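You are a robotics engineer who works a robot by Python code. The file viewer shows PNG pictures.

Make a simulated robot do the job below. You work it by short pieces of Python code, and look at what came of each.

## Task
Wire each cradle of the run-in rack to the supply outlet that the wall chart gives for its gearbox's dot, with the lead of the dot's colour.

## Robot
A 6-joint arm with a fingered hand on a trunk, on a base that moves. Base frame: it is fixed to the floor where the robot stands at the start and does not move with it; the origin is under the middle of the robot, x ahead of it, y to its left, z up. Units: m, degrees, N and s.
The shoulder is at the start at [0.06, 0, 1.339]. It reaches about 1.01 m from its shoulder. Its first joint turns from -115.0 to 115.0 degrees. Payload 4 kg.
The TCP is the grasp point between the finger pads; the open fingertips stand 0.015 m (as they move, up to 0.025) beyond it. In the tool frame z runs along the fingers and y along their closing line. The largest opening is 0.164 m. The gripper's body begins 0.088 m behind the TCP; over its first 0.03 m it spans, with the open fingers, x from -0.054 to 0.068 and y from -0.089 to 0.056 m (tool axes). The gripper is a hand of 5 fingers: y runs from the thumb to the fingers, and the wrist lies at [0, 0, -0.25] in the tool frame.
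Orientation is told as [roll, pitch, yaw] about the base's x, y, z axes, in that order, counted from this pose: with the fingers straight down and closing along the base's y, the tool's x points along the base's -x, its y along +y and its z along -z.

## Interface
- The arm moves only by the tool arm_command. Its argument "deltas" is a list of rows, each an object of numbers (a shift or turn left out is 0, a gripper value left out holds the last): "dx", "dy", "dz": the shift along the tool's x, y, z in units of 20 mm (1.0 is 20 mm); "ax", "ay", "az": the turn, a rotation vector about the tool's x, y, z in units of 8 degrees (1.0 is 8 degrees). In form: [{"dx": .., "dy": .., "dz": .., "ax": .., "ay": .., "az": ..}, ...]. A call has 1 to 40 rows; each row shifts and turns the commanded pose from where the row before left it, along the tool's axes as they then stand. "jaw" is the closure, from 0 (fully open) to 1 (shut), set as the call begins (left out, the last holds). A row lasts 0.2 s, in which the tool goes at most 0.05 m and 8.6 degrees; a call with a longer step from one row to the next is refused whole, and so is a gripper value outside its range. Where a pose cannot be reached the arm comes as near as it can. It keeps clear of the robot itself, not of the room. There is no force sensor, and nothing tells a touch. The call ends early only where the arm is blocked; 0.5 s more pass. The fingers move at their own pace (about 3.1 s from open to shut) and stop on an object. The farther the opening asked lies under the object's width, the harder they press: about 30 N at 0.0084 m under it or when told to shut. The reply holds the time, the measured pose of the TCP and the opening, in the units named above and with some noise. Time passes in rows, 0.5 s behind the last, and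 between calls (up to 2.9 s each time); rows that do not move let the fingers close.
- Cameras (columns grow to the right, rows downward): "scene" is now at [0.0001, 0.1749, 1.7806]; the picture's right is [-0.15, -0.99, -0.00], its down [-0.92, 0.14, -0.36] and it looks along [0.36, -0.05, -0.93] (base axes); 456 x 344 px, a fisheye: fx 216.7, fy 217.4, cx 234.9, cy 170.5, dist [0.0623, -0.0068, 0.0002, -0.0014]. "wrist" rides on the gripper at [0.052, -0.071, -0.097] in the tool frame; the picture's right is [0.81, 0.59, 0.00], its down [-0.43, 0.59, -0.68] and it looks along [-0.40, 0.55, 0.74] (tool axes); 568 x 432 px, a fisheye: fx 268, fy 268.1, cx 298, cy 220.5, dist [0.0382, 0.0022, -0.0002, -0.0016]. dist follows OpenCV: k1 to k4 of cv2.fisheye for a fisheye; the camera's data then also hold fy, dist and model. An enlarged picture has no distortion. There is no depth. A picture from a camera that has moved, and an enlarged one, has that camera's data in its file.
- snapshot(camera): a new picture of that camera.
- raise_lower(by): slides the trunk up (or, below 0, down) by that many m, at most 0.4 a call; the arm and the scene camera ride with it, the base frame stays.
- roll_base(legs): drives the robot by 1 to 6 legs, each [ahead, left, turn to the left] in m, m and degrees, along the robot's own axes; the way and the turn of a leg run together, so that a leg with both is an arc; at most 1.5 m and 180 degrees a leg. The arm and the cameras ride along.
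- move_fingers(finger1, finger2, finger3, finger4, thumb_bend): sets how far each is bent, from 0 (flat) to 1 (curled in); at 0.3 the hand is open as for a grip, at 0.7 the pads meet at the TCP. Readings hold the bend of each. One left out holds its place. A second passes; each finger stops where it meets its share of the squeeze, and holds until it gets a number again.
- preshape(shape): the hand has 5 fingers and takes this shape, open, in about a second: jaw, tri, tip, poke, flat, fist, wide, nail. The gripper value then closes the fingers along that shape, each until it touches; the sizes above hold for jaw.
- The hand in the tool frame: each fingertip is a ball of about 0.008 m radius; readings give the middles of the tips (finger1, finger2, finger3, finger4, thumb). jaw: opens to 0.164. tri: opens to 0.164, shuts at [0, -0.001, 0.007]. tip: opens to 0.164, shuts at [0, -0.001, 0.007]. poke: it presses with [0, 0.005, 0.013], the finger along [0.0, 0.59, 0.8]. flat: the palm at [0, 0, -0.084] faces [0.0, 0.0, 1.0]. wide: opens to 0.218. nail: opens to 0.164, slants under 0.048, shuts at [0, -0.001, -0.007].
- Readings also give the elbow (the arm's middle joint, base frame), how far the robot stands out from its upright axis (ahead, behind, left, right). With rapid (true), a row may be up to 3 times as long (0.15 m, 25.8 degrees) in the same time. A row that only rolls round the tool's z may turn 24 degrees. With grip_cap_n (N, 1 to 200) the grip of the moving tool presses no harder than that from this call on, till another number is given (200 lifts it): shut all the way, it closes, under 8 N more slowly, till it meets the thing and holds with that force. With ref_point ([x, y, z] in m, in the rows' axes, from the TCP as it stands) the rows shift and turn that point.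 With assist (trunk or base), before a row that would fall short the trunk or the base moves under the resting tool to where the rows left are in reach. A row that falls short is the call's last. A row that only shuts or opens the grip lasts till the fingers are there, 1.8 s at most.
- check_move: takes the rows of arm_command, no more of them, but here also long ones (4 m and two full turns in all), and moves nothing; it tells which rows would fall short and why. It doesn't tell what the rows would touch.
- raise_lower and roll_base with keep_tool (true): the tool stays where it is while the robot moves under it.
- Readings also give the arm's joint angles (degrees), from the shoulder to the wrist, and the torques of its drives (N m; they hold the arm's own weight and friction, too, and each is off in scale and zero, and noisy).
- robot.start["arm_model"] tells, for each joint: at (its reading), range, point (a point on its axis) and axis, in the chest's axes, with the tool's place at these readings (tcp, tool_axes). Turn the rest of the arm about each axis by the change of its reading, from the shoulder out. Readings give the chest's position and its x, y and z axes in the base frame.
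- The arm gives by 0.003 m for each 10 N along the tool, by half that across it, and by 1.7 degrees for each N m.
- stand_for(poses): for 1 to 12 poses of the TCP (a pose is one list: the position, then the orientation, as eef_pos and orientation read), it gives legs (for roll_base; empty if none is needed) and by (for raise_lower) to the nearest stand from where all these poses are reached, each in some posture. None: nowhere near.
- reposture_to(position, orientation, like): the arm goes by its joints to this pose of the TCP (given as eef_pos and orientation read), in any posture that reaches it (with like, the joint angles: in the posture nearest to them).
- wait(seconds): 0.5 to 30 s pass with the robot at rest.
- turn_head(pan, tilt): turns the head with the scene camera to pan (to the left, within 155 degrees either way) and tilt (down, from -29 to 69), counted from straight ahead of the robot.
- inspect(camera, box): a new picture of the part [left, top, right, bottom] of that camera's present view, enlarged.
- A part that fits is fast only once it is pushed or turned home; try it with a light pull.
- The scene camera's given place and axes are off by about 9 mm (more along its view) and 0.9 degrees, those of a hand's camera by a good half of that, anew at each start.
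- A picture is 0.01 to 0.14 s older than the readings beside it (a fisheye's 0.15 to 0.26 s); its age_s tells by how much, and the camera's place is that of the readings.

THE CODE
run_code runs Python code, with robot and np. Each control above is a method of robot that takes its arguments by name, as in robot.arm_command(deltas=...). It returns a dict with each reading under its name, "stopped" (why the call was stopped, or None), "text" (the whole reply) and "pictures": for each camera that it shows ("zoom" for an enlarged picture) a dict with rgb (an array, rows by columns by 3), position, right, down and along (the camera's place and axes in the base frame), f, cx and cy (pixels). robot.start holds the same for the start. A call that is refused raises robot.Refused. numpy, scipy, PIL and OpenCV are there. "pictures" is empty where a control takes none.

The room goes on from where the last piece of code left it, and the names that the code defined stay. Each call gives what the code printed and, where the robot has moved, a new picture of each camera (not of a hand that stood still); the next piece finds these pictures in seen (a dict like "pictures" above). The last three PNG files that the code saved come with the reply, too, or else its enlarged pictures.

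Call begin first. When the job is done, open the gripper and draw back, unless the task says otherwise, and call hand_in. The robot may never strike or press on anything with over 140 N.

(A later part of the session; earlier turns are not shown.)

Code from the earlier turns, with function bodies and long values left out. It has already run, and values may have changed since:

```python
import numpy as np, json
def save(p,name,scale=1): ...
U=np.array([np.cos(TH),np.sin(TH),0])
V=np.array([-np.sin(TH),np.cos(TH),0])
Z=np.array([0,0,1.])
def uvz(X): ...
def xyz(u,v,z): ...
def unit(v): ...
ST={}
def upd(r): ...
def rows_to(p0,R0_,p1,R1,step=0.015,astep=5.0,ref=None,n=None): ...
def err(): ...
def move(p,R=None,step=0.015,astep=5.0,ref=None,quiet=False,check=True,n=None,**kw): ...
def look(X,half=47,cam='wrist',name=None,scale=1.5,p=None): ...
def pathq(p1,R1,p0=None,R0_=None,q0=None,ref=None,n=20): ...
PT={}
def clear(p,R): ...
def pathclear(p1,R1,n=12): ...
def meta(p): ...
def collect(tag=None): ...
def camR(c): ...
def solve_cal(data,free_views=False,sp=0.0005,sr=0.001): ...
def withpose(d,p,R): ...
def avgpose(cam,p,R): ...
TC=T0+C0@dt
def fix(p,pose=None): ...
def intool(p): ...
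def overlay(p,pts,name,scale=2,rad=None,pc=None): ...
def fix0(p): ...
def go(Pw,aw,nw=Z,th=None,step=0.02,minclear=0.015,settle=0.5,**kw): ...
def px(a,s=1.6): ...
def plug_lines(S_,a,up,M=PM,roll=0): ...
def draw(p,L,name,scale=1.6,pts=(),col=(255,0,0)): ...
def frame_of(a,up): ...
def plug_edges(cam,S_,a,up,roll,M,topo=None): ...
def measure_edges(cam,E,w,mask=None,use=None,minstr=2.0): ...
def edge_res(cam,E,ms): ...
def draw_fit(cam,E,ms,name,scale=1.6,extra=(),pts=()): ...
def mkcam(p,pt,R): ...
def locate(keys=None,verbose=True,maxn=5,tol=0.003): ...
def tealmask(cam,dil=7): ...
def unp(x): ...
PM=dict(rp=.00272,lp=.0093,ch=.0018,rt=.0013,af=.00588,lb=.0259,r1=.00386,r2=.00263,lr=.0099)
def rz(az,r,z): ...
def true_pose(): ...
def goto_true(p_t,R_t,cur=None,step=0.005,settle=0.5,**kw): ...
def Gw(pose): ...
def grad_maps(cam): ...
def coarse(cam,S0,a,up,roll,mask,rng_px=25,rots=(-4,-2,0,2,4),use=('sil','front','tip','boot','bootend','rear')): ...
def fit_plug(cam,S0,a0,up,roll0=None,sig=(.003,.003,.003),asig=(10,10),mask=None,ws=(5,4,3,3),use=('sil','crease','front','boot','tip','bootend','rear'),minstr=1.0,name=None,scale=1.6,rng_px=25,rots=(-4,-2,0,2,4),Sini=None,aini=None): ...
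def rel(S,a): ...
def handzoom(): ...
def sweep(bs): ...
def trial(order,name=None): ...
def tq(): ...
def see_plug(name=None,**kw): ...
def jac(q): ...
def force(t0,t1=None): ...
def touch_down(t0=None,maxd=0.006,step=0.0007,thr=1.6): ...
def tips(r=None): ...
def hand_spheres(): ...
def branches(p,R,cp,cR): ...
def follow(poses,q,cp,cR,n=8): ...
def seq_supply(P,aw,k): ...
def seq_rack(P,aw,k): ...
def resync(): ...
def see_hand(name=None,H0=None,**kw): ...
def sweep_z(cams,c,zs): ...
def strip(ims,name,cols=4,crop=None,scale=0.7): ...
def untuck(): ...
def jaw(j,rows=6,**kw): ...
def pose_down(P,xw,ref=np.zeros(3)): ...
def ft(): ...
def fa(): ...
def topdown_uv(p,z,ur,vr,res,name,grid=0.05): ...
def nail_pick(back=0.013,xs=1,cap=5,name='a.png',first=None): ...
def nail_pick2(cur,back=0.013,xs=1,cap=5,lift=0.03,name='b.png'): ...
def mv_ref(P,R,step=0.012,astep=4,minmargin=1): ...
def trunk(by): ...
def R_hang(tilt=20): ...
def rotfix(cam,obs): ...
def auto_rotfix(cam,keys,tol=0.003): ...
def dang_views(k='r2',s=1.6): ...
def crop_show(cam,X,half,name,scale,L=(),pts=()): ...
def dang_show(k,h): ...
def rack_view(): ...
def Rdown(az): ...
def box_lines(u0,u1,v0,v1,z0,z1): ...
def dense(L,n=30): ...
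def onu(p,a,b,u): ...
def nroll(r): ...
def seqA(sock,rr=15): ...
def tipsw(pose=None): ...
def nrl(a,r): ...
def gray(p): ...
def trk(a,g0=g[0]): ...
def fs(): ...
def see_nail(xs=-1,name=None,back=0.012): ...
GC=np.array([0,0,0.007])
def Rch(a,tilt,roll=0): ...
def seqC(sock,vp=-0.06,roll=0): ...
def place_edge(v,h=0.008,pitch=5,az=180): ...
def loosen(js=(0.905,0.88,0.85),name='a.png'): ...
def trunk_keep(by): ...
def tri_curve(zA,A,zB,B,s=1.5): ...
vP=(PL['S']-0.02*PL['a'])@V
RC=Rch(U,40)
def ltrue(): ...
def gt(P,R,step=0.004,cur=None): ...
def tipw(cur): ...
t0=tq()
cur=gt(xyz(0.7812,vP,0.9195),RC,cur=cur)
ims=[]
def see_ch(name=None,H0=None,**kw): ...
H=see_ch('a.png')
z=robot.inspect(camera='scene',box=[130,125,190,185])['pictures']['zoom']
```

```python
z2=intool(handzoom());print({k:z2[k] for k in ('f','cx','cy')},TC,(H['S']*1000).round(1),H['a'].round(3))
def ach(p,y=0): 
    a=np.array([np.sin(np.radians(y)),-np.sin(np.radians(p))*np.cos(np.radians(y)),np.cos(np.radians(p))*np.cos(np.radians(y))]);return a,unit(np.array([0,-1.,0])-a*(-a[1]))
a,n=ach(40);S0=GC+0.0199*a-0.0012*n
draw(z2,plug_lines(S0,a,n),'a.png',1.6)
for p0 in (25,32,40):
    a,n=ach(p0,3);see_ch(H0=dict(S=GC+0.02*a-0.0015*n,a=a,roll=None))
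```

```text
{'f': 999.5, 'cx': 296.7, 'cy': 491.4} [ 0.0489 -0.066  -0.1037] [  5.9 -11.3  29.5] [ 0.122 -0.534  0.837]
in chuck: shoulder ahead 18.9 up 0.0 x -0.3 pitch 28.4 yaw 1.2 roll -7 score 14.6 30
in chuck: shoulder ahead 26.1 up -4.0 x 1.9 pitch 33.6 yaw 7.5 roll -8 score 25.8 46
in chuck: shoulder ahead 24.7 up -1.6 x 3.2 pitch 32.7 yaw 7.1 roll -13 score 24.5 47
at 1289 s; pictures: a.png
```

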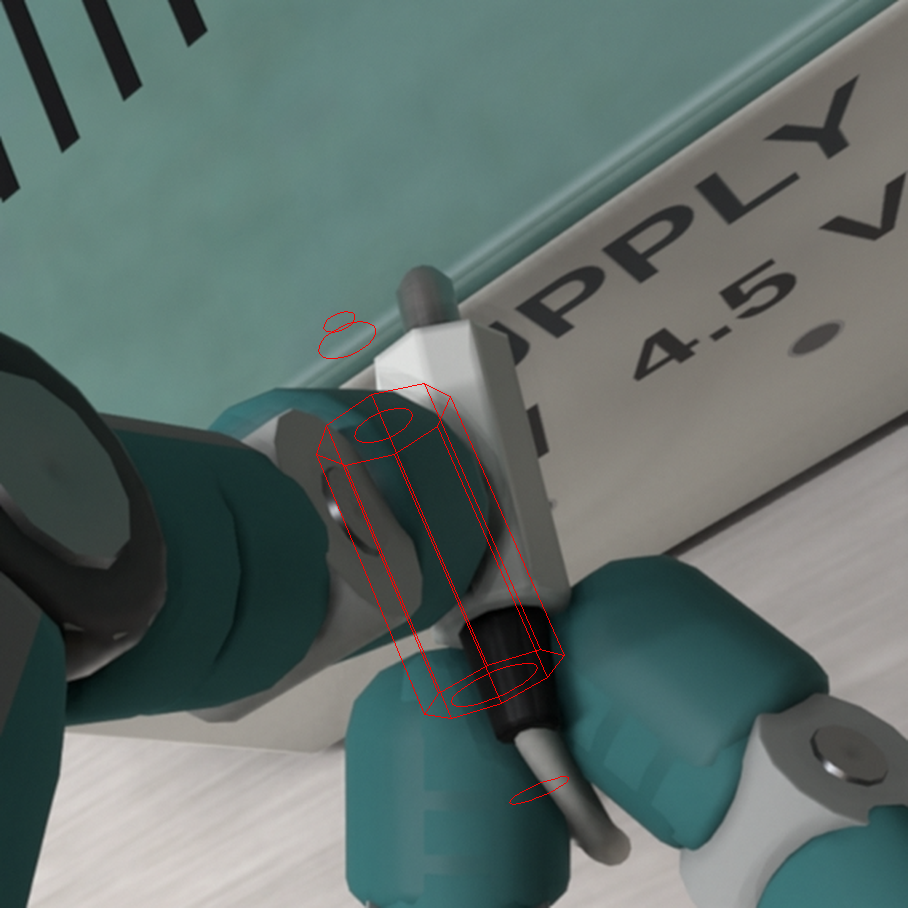

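```python
def nof(a): return unit(np.array([0,-1.,0])-a*(-a[1]))
def Rins(H,aw=U,nw=Z):
    a=H['a'];n=nof(a);aw=unit(aw);nw=unit(nw-(nw@aw)*aw)
    return np.stack([aw,nw,np.cross(aw,nw)],1)@np.stack([a,n,np.cross(a,n)],1).T
def tipT(H): return H['S']+PM['lp']*H['a']
H=see_ch(H0=H)
RI=Rins(H);G=tipT(H)
print(pathq(PT['s1']-0.02*U-RI@G,RI,ref=G))
mv_ref(xyz(0.762,-0.03,0.90),RI,step=0.008)
mv_ref(PT['s1']-0.018*U,RI,step=0.008);upd(robot.wait(seconds=0.5))
H=see_ch(H0=H);RI=Rins(H);G=tipT(H)
cur=gt(PT['s1']-0.008*U,RI)
pc=locate();z=mkcam(handzoom(),*pc['tool']);overlay(z,[PT['s1'],Gw(pc['tool'])],'a.png',1.6);print(fa())
```

```text
in chuck: shoulder ahead 25.4 up -2.4 x 2.8 pitch 32.1 yaw 7.1 roll -11 score 24.7 47
{'q': array([ -35.3645,   24.5663,    0.    ,  126.5964, -139.6504,   33.9848,  -16.1652]), 'margin': np.float64(20.40359487848059), 'j6': np.float64(22.07639055109244), 'jump': np.float64(3.442345869188294)}
G [ 0.7608 -0.0309  0.8978] err mm [-1.2 -0.6 -2.1] deg [ 0.02  0.12 -0.31] q [ -32.1   16.1    0.   129.8 -138.3   29.   -20.8]
G [0.7649 0.0005 0.8508] err mm [ 0.7  0.8 -2.2] deg [ 0.02  0.12 -0.31] q [ -35.5   25.     0.   126.  -138.8   34.   -16.7]
in chuck: shoulder ahead 25.5 up -2.4 x 2.9 pitch 32.1 yaw 6.6 roll -10 score 25.8 47
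ring [774.1   0.1 852.8] want [774.2  -0.  853.1]
locate ['s1', 's2'] corr mm [-0.1  -1.2   0.26] deg [ 0.001 -0.002 -0.009] res 0.6
[[100, -32, 0], [8, 12, 6], [-7, 9, 5], [-98, -32, -1], [0, -11, 7]]
at 1294 s; pictures: scene, wrist, a.png
```

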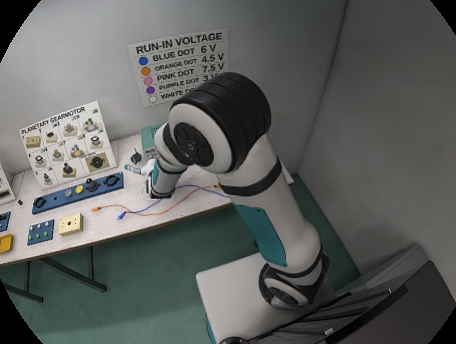

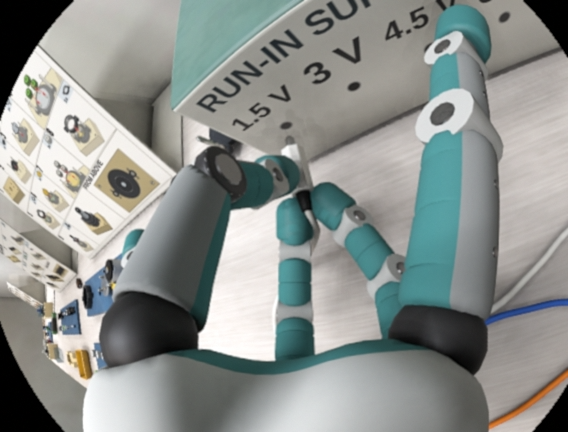

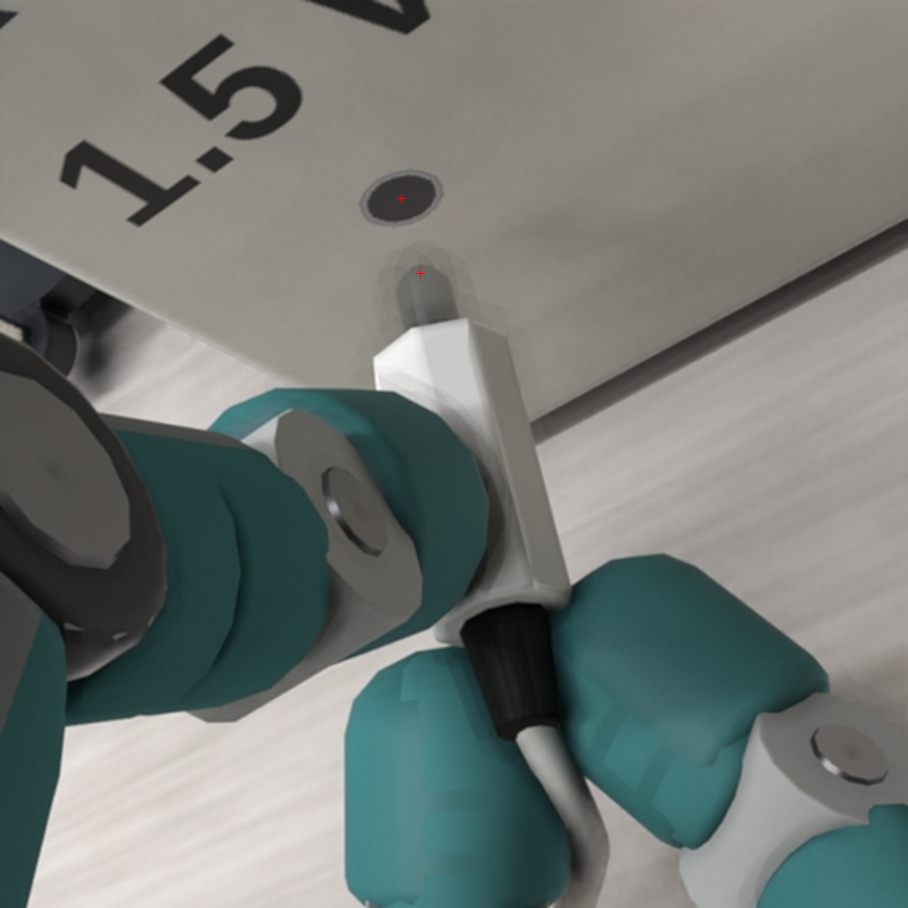

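```python
def pinzoom(): return robot.inspect(camera='wrist',box=[250,110,340,200])['pictures']['zoom']
def push(k,n,step=0.001,fmax=6,aw=U,show=True):
    ims=[]
    for i in range(n):
        move(ST['cp_']+step*aw,quiet=True);cur=ltrue();F_=force(t0);d=Gw(cur)-PT[k]
        print('tip-socket',(uvz(d)*1000).round(1),'F',F_.round(1),'op',ST['r']['opening']);ims.append(pinzoom())
        if -(F_@uvz(aw))>fmax: break
    if show: strip(ims,'a.png',cols=4,scale=0.6)
    return cur
cur=gt(PT['s1']-0.006*U,RI,step=0.002);move(ST['cp_']+0.001*U,quiet=True);t0=tq()
cur=push('s1',8,fmax=3.5)
```

```text
ring [776.1  -0.2 854. ] want [776.2  -0.  853.1]
tip-socket [-5.  -0.   0.3] F [ 0.6  0.1 -0.4] op 0.0106
tip-socket [-3.9 -0.2 -0.2] F [ 1.7  0.2 -0.9] op 0.0106
tip-socket [-3.1 -0.6 -0.2] F [ 3.1  0.7 -2. ] op 0.0106
tip-socket [-2.1 -0.5  0.2] F [ 0.8  0.  -0.5] op 0.0106
tip-socket [-1.1 -0.9  0.2] F [ 0.5 -0.  -0.4] op 0.0106
tip-socket [-0.1 -0.9 -0.7] F [ 1.   0.1 -0.7] op 0.0106
tip-socket [ 1.7 -0.6  0.7] F [ 1.3  0.5 -0.8] op 0.0106
tip-socket [ 1.8 -0.6  0.4] F [ 2.8  1.  -2.5] op 0.0106
at 1300 s; pictures: scene, wrist, a.png
```

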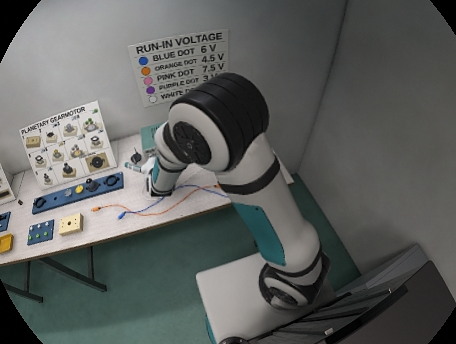

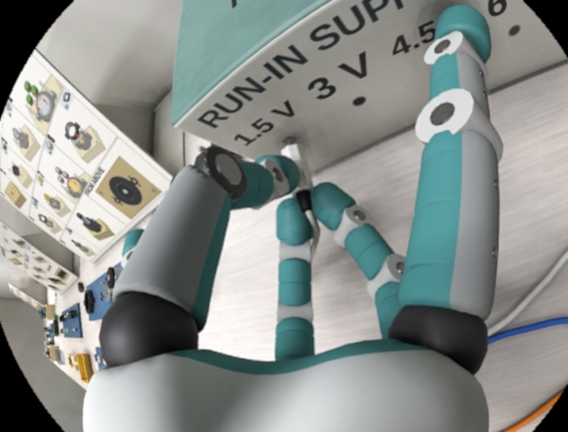

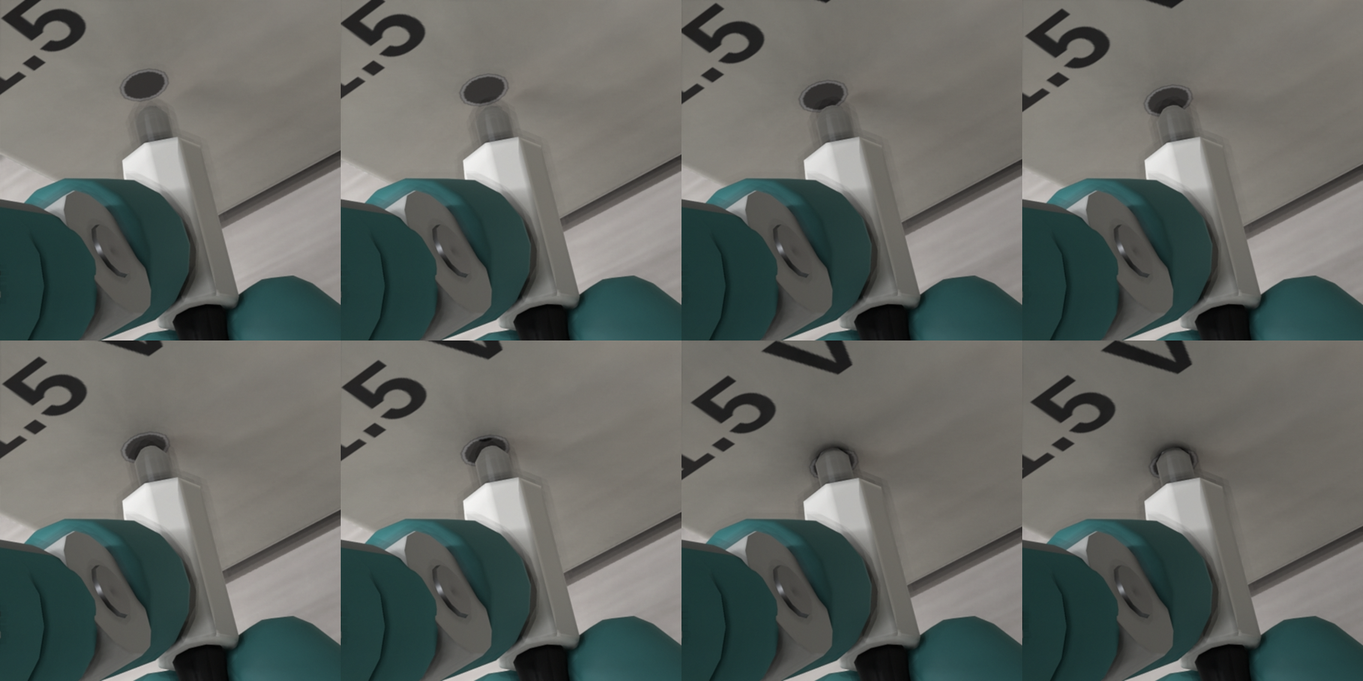

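```python
move(ST['cp_']+0.0005*V,quiet=True)
cur=push('s1',8,fmax=5)
```

```text
tip-socket [ 2.6 -0.2  0.4] F [ 1.4  0.8 -2.4] op 0.0106
tip-socket [ 3.  -0.2  0.7] F [ 0.5  0.5 -2.2] op 0.0106
tip-socket [ 3.1 -0.2  0.6] F [-0.6  0.7 -1.9] op 0.0106
tip-socket [ 4.3 -0.5  0.2] F [-2.   0.4 -1.9] op 0.0107
tip-socket [ 5.5  0.1 -0.5] F [-3.1  0.8 -1.7] op 0.0107
tip-socket [ 6.   0.1 -0.7] F [-4.3  0.8 -1.4] op 0.0107
tip-socket [ 5.6  0.1 -0.2] F [-5.2  0.5 -1.7] op 0.0107
at 1303 s; pictures: scene, wrist, a.png
```

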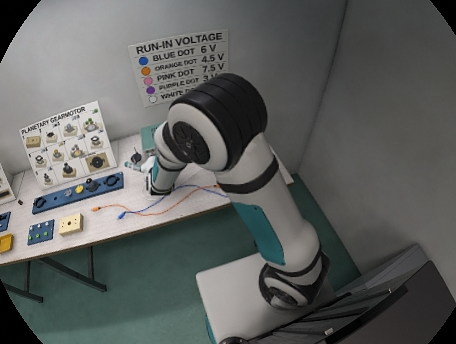

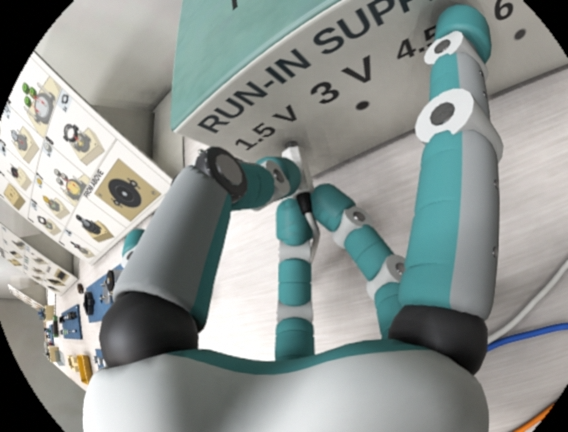

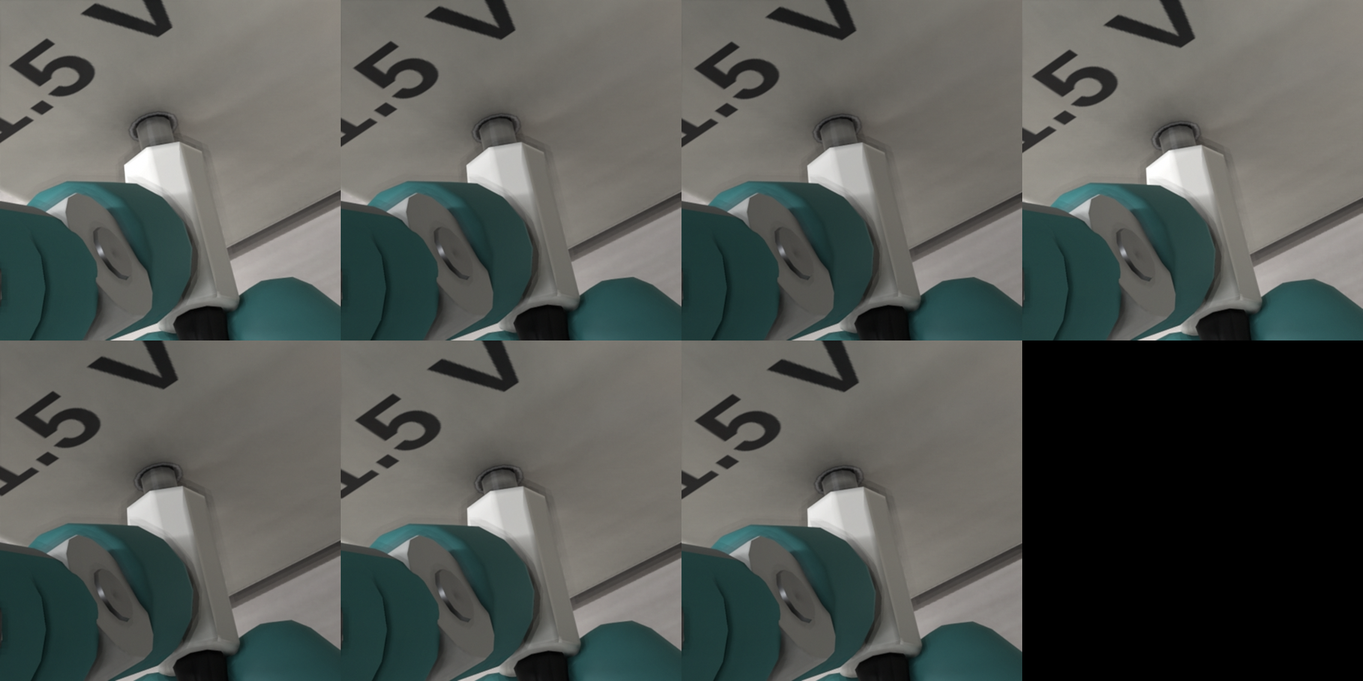

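```python
def gap(k,g0,name=None,aw=U,nw=Z):
    pc=locate(verbose=False);z=mkcam(look(PT[k]-0.012*aw,45,p=pc),*pc['tool'])
    F=fit_plug(z,PT[k]-g0*aw,aw,nw,None,name=name,sig=(.002,.0002,.0002),asig=(2,2),rng_px=20,use=('sil','crease','front','boot','rear','bootend'))
    d=F['S']-PT[k];print('gap %.2f'%(-d@aw*1000),(uvz(d)*1000).round(1),uvz(F['a']),F['score'],F['n']);return -d@aw
g_=gap('s1',0.0045,'b.png')
jaw(1.0,2,grip_cap_n=8);print(ST['r']['opening'],fa())
cur=push('s1',4,fmax=9);g_=gap('s1',0.003,'c.png');print(fa())
```

```text
gap 5.42 [-5.4 -0.1 -0.1] [ 0.9999  0.002  -0.013 ] 35.4 60
0.01 [[101, -33, -1], [7, 12, 6], [-7, 9, 5], [-93, -30, 4], [0, -9, 5]]
tip-socket [ 5.7 -1.3  1.1] F [-6.5 -0.4 -1.2] op 0.0088
tip-socket [ 5.8 -1.2  0.7] F [-9.1  0.1 -1.4] op 0.0088
gap 4.89 [-4.9 -0.2 -0.1] [0.9994 0.0213 0.0271] 33.2 64
[[101, -33, -1], [7, 12, 6], [-7, 9, 6], [-97, -32, 0], [0, -9, 5]]
at 1305 s; pictures: scene, wrist, b.png, a.png, c.png
```

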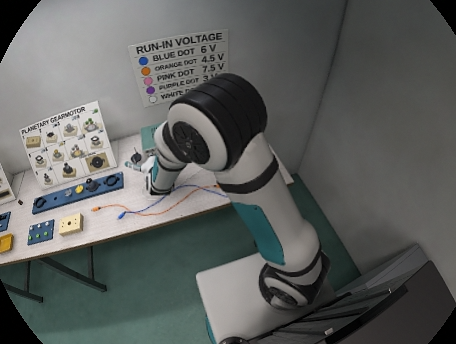

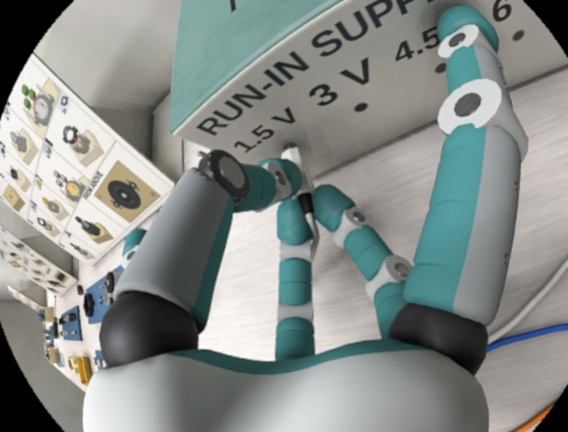

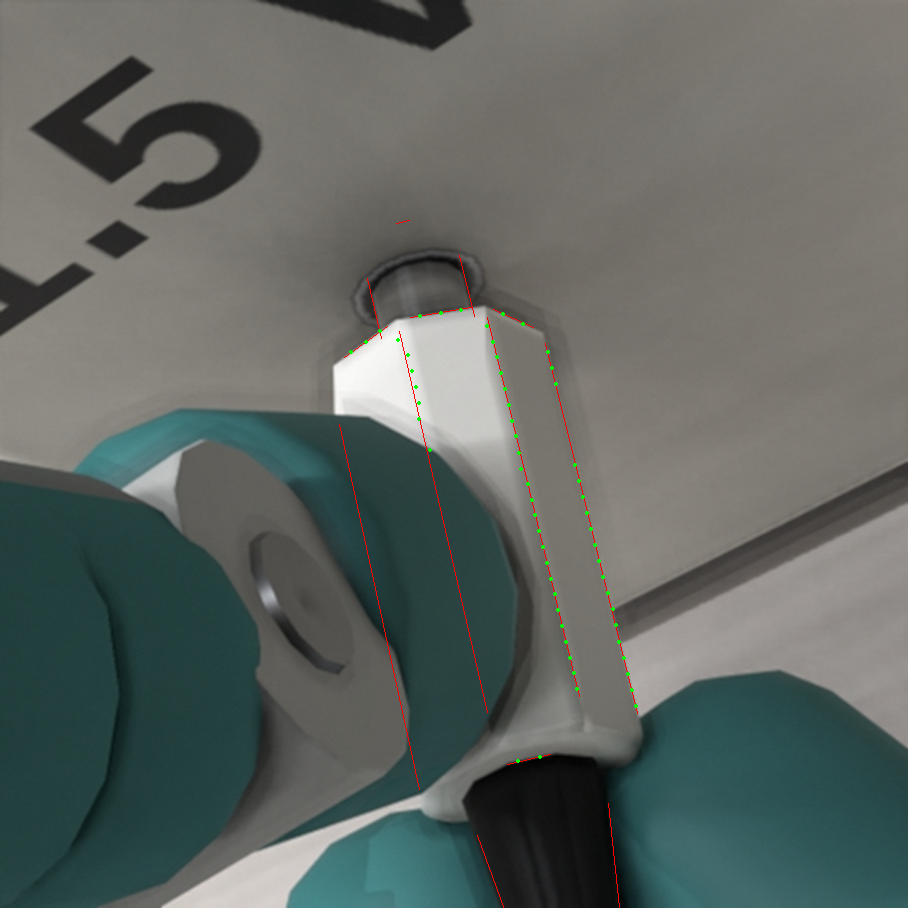

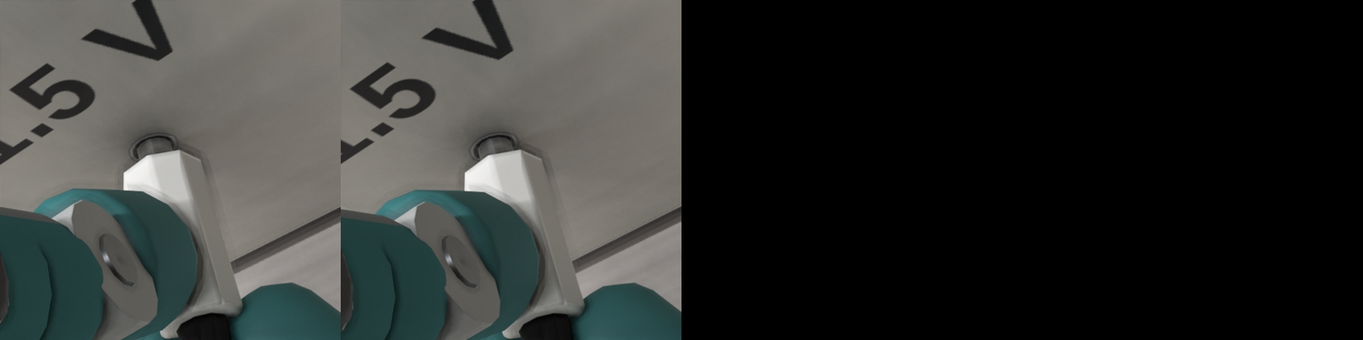

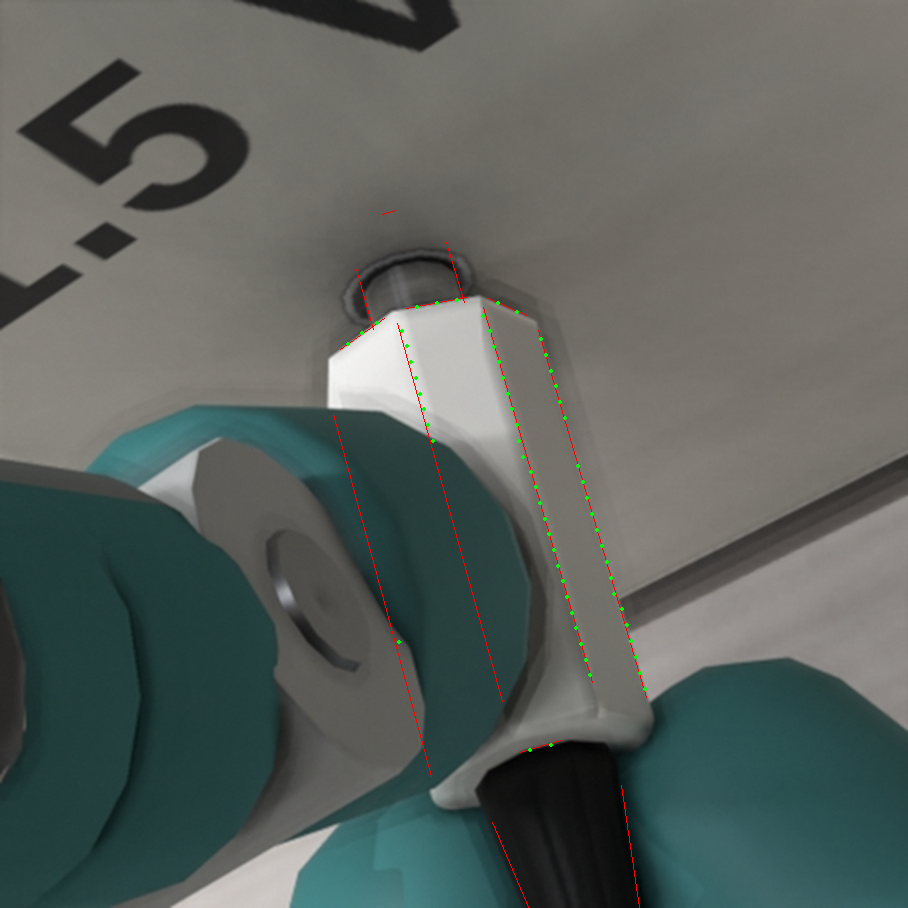

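```python
cur=ltrue();print([(uvz(cur[0]+cur[1]@np.array(ST['r']['fingertips'][i]))*1000).round(1).tolist() for i in range(5)])
move(ST['cp_']+0.0006*V,quiet=True)
ims=[]
for i in range(5):
    move(ST['cp_']+0.001*U,quiet=True);F_=force(t0);cur=ltrue();print('hand',(uvz(Gw(cur)-PT['s1'])*1000).round(1),'F',F_.round(1),ST['r']['opening'],end=' ');g_=gap('s1',g_);ims.append(pinzoom())
    if F_[0]<-17: break
strip(ims,'a.png',cols=3,scale=0.7);print(fa())
```

```text
[[775.2, -99.0, 881.0], [747.0, -5.0, 845.4], [747.0, 8.5, 849.3], [752.5, 97.3, 893.6], [756.2, 1.1, 864.6]]
hand [ 6.1 -0.5  0.5] F [-7.6 -0.4 -1.9] 0.0086 gap 4.69 [-4.7  0.   0. ] [ 0.9998 -0.0065  0.0201] 33.2 64
hand [ 6.8 -0.7  0.3] F [-9.6  0.2 -1.3] 0.0086 gap 4.51 [-4.5 -0.2 -0.1] [0.9999 0.0055 0.0143] 31.9 64
time_s: 1306.8
eef_pos: [0.7064, -0.2468, 0.8584]
orientation: [-58.6, -3.9, 76.7]
opening: 0.0086
shape: tri
bend: [0.18, 0.66, 0.69, 0.19, 0.68]
fingertips: [[0.0996, -0.0308, -0.0013], [0.0065, 0.0139, 0.0072], [-0.0073, 0.0085, 0.0055], [-0.0988, -0.0326, -0.0013], [0.0004, -0.0088, 0.0051]]
joint angles: [-34.0, 27.3, 0.0, 121.8, -137.8, 32.4, -19.1]
joint torques: [6.06, -20.87, 0.44, -12.25, -0.48, 2.77, -0.28]
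elbow: [0.2637, -0.2661, 1.3169]
joints allow a turn about the tool's z of: [190.0, -150.0]
trunk travel left (down, up): [-0.549, 0.441]
robot x, y, heading: [0.0177, -0.2935, -20.1]
stands out: [0.671, 0.326, 0.391, 0.308]
chest position: [0.0157, -0.2925, 1.0204]
chest axes: [[0.9398, -0.3416, 0.0004], [0.3416, 0.9398, -0.002], [0.0003, 0.002, 1.0]]
head pan, tilt: [-20.0, 50.0]
Traceback (most recent call last):
  File "code138", line 6, in <module>
    move(ST['cp_']+0.001*U,quiet=True);F_=force(t0);cur=ltrue();print('hand',(uvz(Gw(cur)-PT['s1'])*1000).round(1),'F',F_.round(1),ST['r']['opening'],end=' ');g_=gap('s1',g_);ims.append(pinzoom())
    ~~~~^^^^^^^^^^^^^^^^^^^^^^^^^^^^^^
  File "code12", line 25, in move
    if np.linalg.norm(e)>8 or np.linalg.norm(ea)>3: print(r['text']);raise RuntimeError('fell short')
                                                                     ^^^^^^^^^^^^^^^^^^^^^^^^^^^^^^^^
RuntimeError: fell short
at 1307 s; pictures: scene, wrist, 1965_zoom.png, 1966_zoom.png, 1967_zoom.png
```

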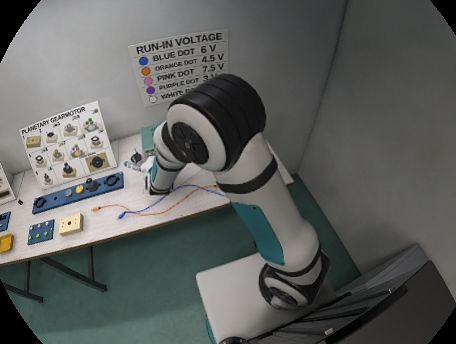

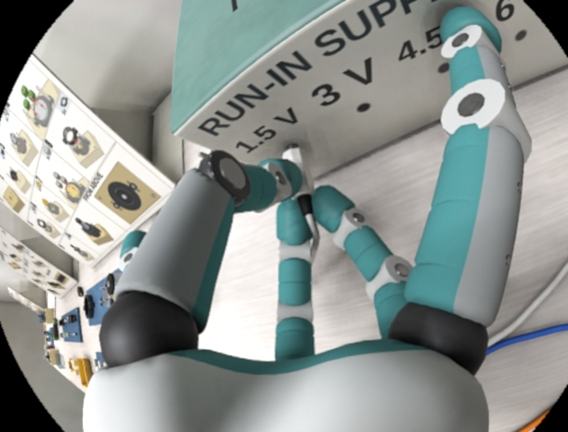

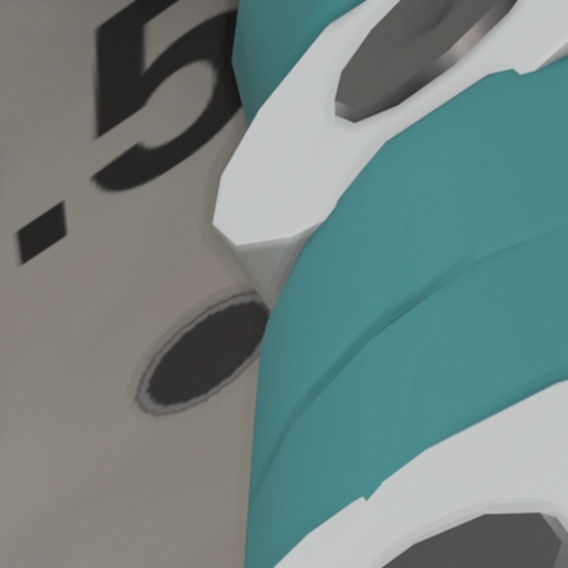

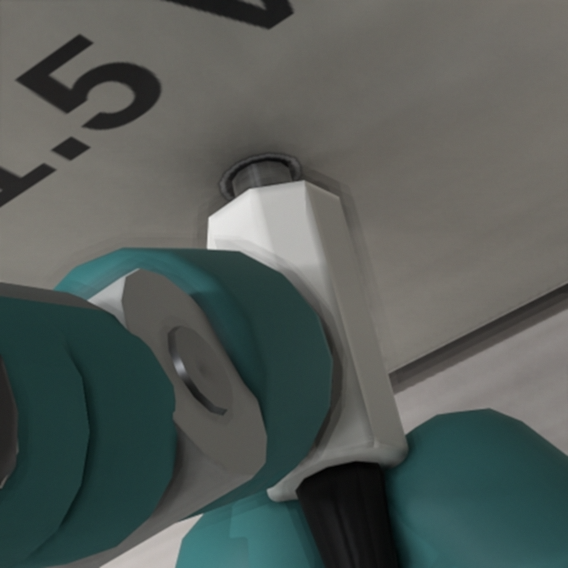

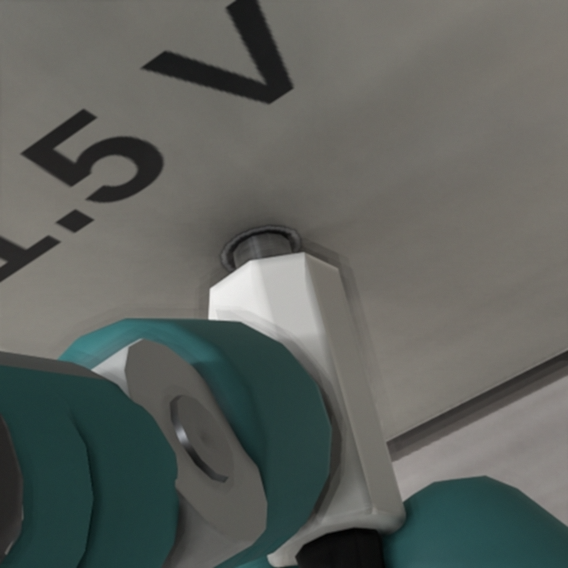

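```python
def nudge(d,**kw):
    p=ST['cp_']+d;rows=rows_to(ST['cp_'],ST['cR_'],p,ST['cR_'],0.002,5,None,None);r=upd(robot.arm_command(deltas=rows,**kw))
    if r['stopped']: print(r['text']);raise RuntimeError('stopped')
    ST['cp_']=p
def press(k,n,step,fmax,aw=U,nw=Z,name='a.png'):
    global g_
    ims=[]
    for i in range(n):
        nudge(step*aw);F_=force(t0);cur=ltrue();print('hand',(uvz(Gw(cur)-PT[k])*1000).round(1),'F',F_.round(1),ST['r']['opening'],end=' ');g_=gap(k,g_,aw=aw,nw=nw);ims.append(pinzoom())
        if -(F_@uvz(aw))>fmax or g_<0.0004: break
    strip(ims,name,cols=4,scale=0.6);print(fa())
jaw(1.0,2,grip_cap_n=12)
press('s1',6,0.001,16)
```

```text
hand [ 7.7 -0.3  0.7] F [-12.8  -0.   -1.4] 0.0086 gap 3.88 [-3.9  0.   0. ] [ 0.9996 -0.0169  0.0208] 32.8 66
hand [7.8 0.1 1. ] F [-11.    0.7  -2.5] 0.0086 gap 3.93 [-3.9  0.1  0.1] [ 0.9993 -0.0309  0.0208] 31.8 65
hand [9.2 0.  0.9] F [-14.3   0.7  -0.5] 0.0086 gap 2.48 [-2.5  0.1  0.1] [ 0.999  -0.0366  0.0244] 33.5 66
hand [10.1 -0.6  0.4] F [-14.3   0.3  -1.1] 0.0086 gap 1.74 [-1.7 -0.1 -0. ] [ 0.9996 -0.0185  0.0196] 34.1 70
hand [10.6 -0.4  0.5] F [-14.4   0.6  -0.8] 0.0086 gap 1.28 [-1.3 -0.   0. ] [ 0.9994 -0.0255  0.0213] 33.3 67
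hand [11.  -0.3  0.4] F [-16.4   0.2  -0.5] 0.0086 gap 0.98 [-1.  -0.1 -0. ] [ 0.9994 -0.03    0.0169] 32.2 68
[[104, -30, -3], [6, 14, 7], [-7, 8, 6], [-102, -33, -2], [0, -8, 5]]
at 1310 s; pictures: scene, wrist, a.png
```

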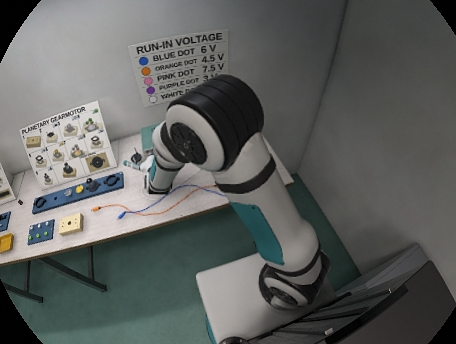

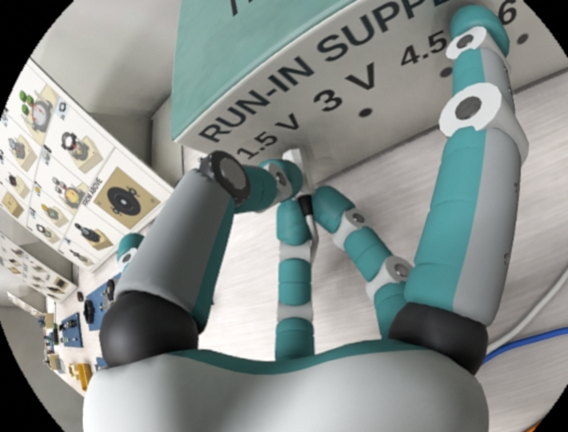

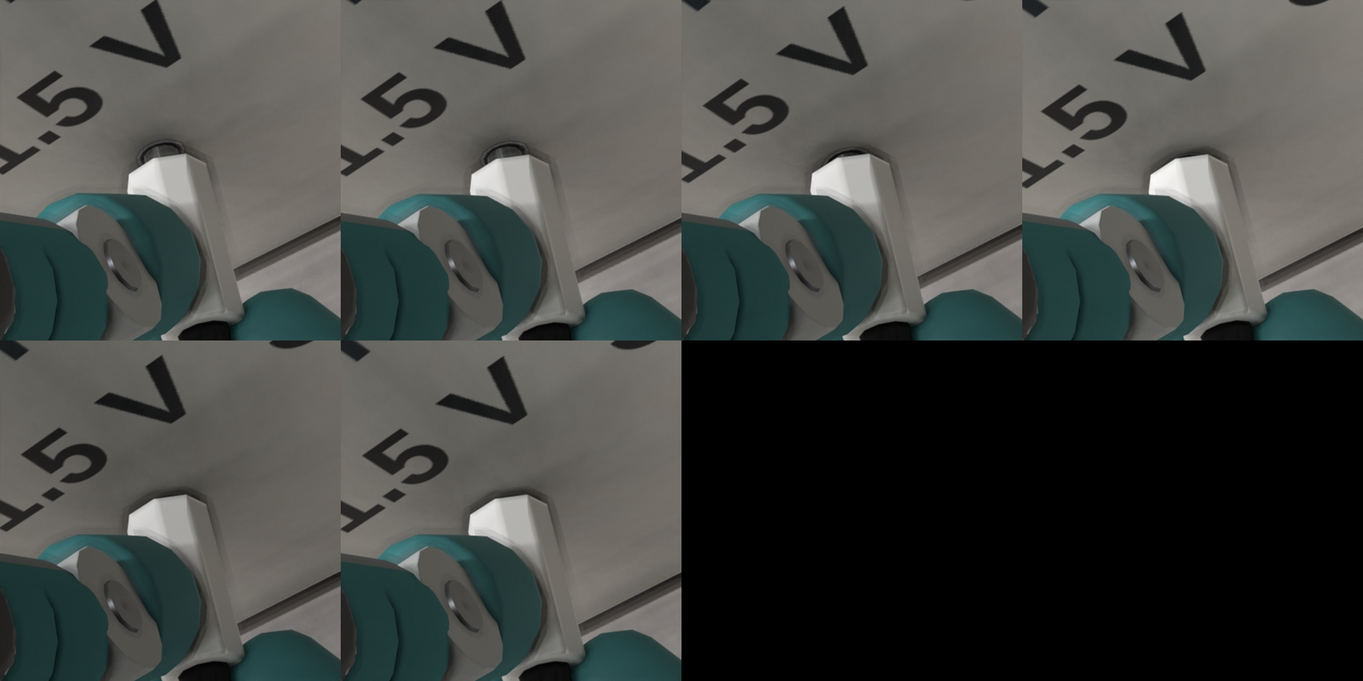

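```python
locate()
nudge(-0.0004*V-0.0*Z)
press('s1',6,0.001,23);locate();
```

```text
locate ['s2', 's3'] corr mm [-0.34 -1.14  0.28] deg [-0.021  0.007  0.018] res 1.2
hand [11.6 -1.   0.5] F [-16.5   0.4  -0.8] 0.0086 gap 0.20 [-0.2 -0.2 -0.1] [ 0.9996 -0.0127  0.0241] 32.2 68
[[105, -30, -3], [6, 14, 7], [-7, 8, 6], [-102, -33, -2], [0, -8, 5]]
locate ['s2', 's3'] corr mm [-0.44 -1.26  0.28] deg [-0.01   0.003 -0.   ] res 0.5
at 1311 s; pictures: scene, wrist, a.png
```

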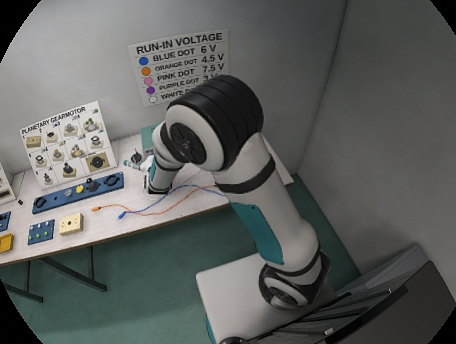

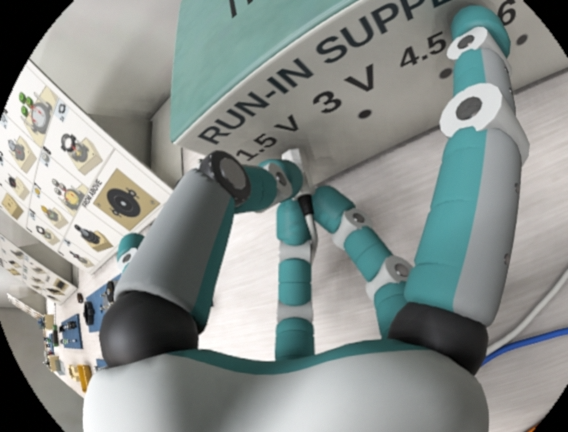

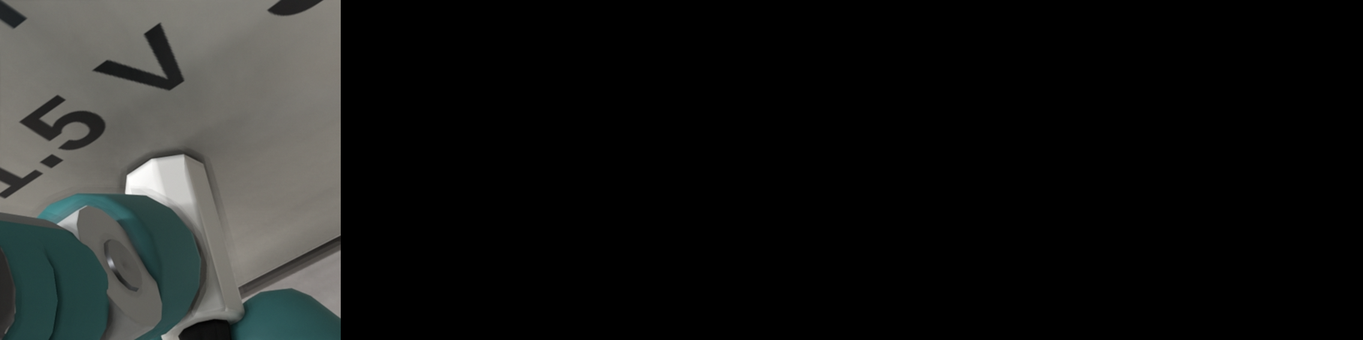

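```python
for i in range(4):
    nudge(0.001*U);F_=force(t0);cur=ltrue();print('hand',(uvz(Gw(cur)-PT['s1'])*1000).round(1),'F',F_.round(1),ST['r']['opening'],end=' ');g_=gap('s1',g_,'a.png')
print(fa())
```

```text
hand [11.9 -1.   0.6] F [-18.8   0.1   0.5] 0.0086 gap -0.09 [ 0.1 -0.1 -0. ] [ 0.9998 -0.0076  0.0186] 31.8 69
hand [12.  -1.   0.6] F [-21.5   0.1   1.4] 0.0086 gap -0.27 [ 0.3 -0.1 -0.1] [ 0.9994 -0.0218  0.0254] 33.5 71
hand [13.3 -1.3 -0.3] F [-17.    0.2  -0.2] 0.0086 gap -0.99 [ 1.  -0.5 -0.2] [ 0.9997 -0.0177  0.0193] 35.5 69
hand [12.6 -1.5  0.9] F [-18.    0.2   0.3] 0.0086 gap -0.87 [ 0.9 -0.2 -0.1] [ 1.     -0.0087  0.0002] 34.0 69
[[107, -30, -4], [6, 14, 7], [-7, 8, 6], [-102, -33, -2], [0, -8, 5]]
at 1313 s; pictures: scene, wrist, a.png
```

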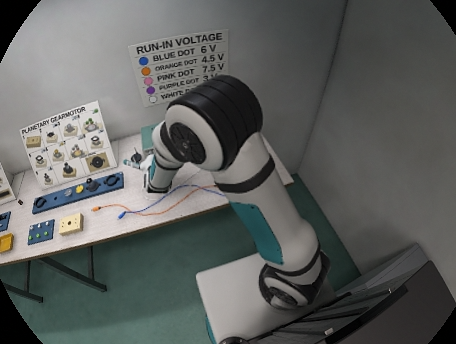

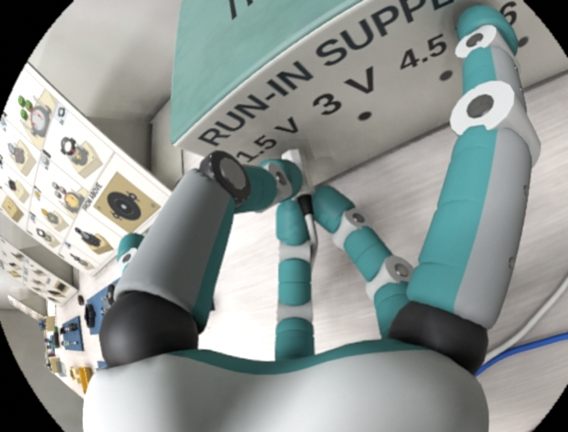

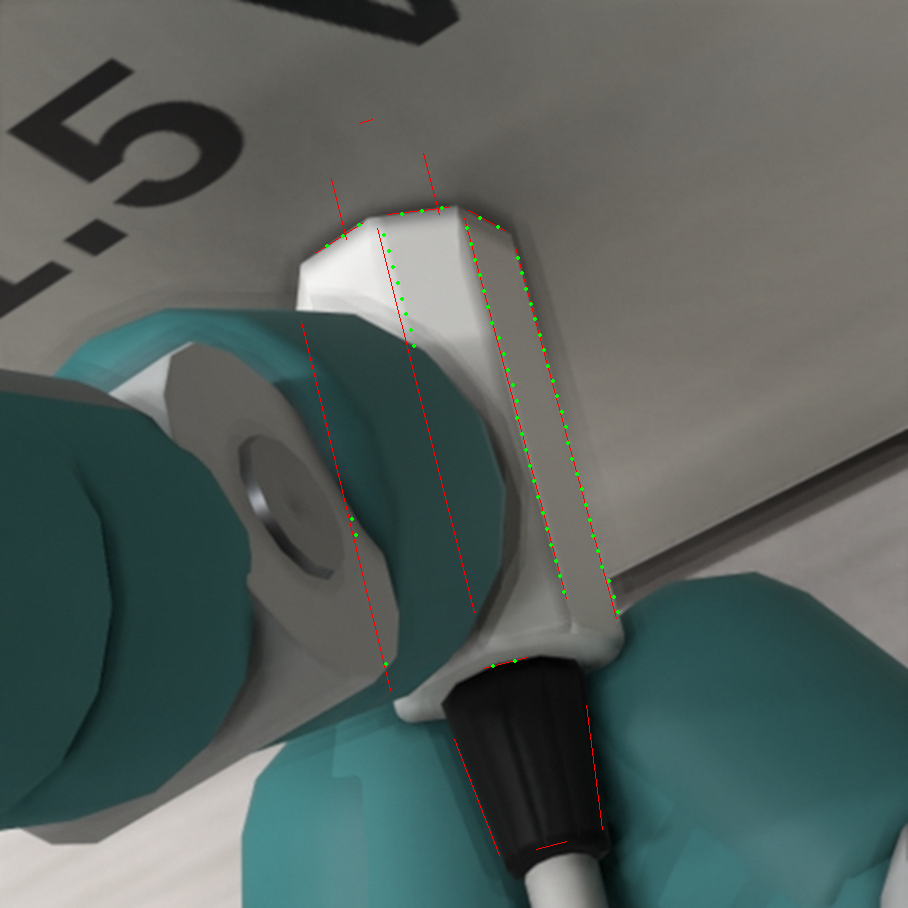

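```python
locate();print(uvz(ST['cp']))
for i in range(3):
    nudge(0.001*U);F_=force(t0);cur=ltrue();print('hand',(uvz(Gw(cur)-PT['s1'])*1000).round(1),'F',F_.round(1),ST['r']['opening'],end=' ');g_=gap('s1',g_,'a.png');locate()
```

```text
locate ['s2', 's3'] corr mm [-1.83 -2.79  0.08] deg [-0.041  0.016  0.029] res 2.8
[ 0.1137 -0.2698  1.021 ]
hand [12.6 -1.4  0.8] F [-19.2   0.4  -0.8] 0.0086 gap -0.85 [ 0.9 -0.2 -0.1] [ 1.     -0.0081 -0.0012] 33.4 69
locate ['s2', 's3'] corr mm [-1.82 -2.74 -0.06] deg [-0.04   0.016  0.03 ] res 2.8
hand [12.6 -1.7  1.1] F [-21.3   1.6   0.7] 0.0086 gap -1.02 [ 1.  -0.7 -0.3] [ 0.9999 -0.003   0.0099] 28.6 74
locate ['s2'] corr mm [-2.39 -1.92 -1.88] deg [ 0.012  0.004 -0.021] res 0.8
hand [14.5 -1.3 -1.9] F [-16.3   0.5  -0.1] 0.0086 gap -1.01 [ 1.  -0.7 -0.3] [ 0.9998  0.0126 -0.0147] 25.1 72
locate ['s2'] corr mm [-3.22 -1.74 -2.43] deg [ 0.016  0.005 -0.025] res 0.9
at 1314 s; pictures: scene, wrist, a.png
```

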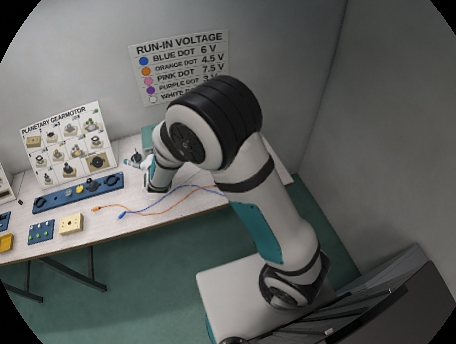

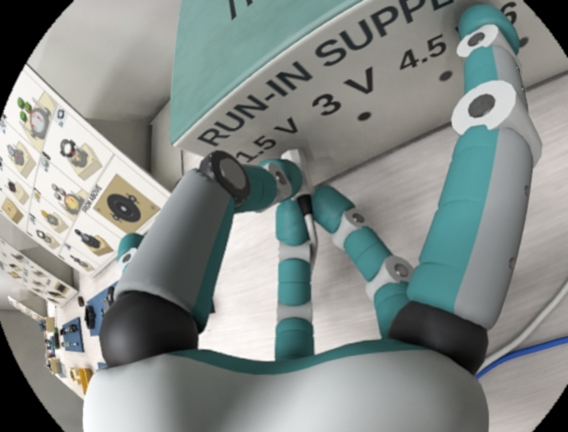

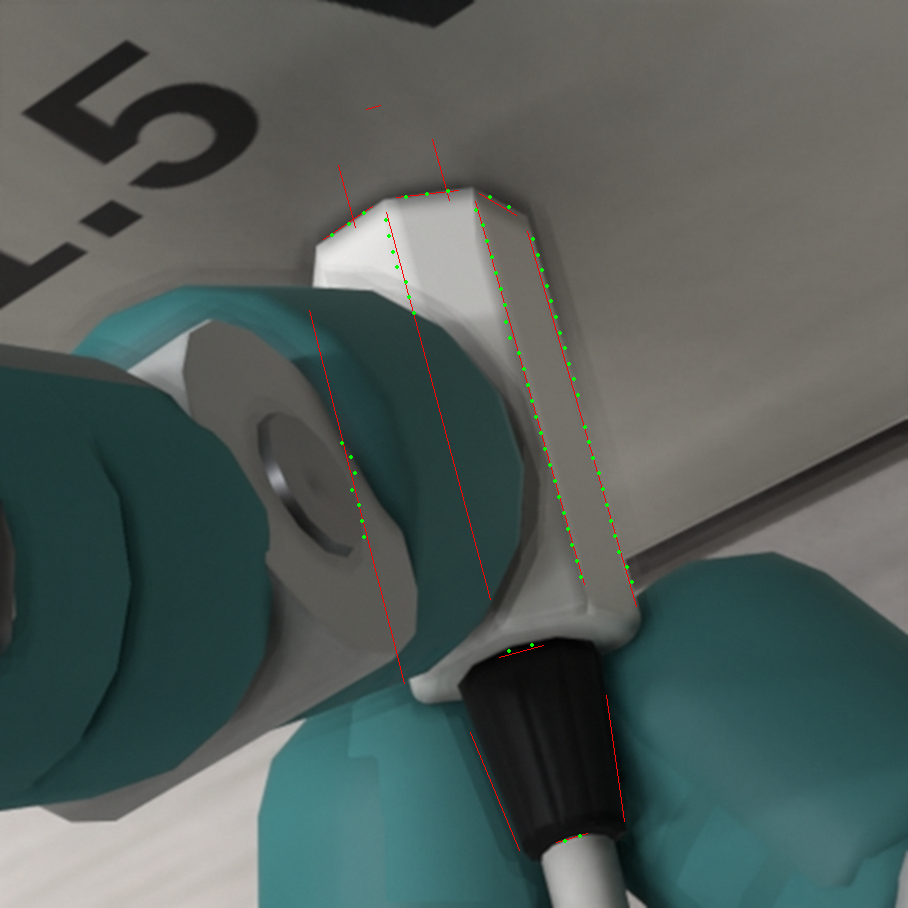

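```python
ims=[]
for i in range(12):
    nudge(-0.0015*U);F_=force(t0);print(F_.round(1),(uvz(Gw(true_pose())-PT['s1'])*1000).round(1),uvz(err()[0]).round(1))
    if i%2 or F_[0]>3: ims.append(pinzoom())
    if F_[0]>4.5: break
strip(ims,'a.png',cols=4,scale=0.6);print(fa())
```

```text
[-13.3  -0.8  -2.1] [17.7  0.5  0.6] [-10.1   0.5  -0.9]
[-11.6   0.2  -2. ] [17.1  0.2  1. ] [-8.8  0.5 -0.8]
[-10.1  -0.5  -1.3] [16.9  0.4  0.8] [-7.6  0.6 -1. ]
[-6.6 -1.2 -2. ] [16.8  0.5  0.8] [-6.2  0.6 -1.1]
[-4.2 -1.3 -1.8] [16.8  0.5  0.5] [-4.  -0.7 -1.2]
[-1.7 -1.9 -2.3] [15.9  0.6  0.3] [-2.9 -0.5 -1.3]
[-0.2 -2.4 -3.2] [15.8  1.3  0.2] [-2.   0.2 -2.4]
[ 1.7 -1.4 -2.8] [14.6  0.3  0.1] [-1.9 -0.2 -2.8]
[ 2.6 -2.  -0.2] [14.4  1.2  0.7] [-0.2  0.8 -2. ]
[ 5.1 -2.8  0.7] [13.9  1.2  0.7] [ 0.8  0.8 -2.1]
[[103, -31, -4], [8, 11, 8], [-6, 5, 4], [-90, -30, 5], [-1, -9, 4]]
at 1319 s; pictures: scene, wrist, a.png
```

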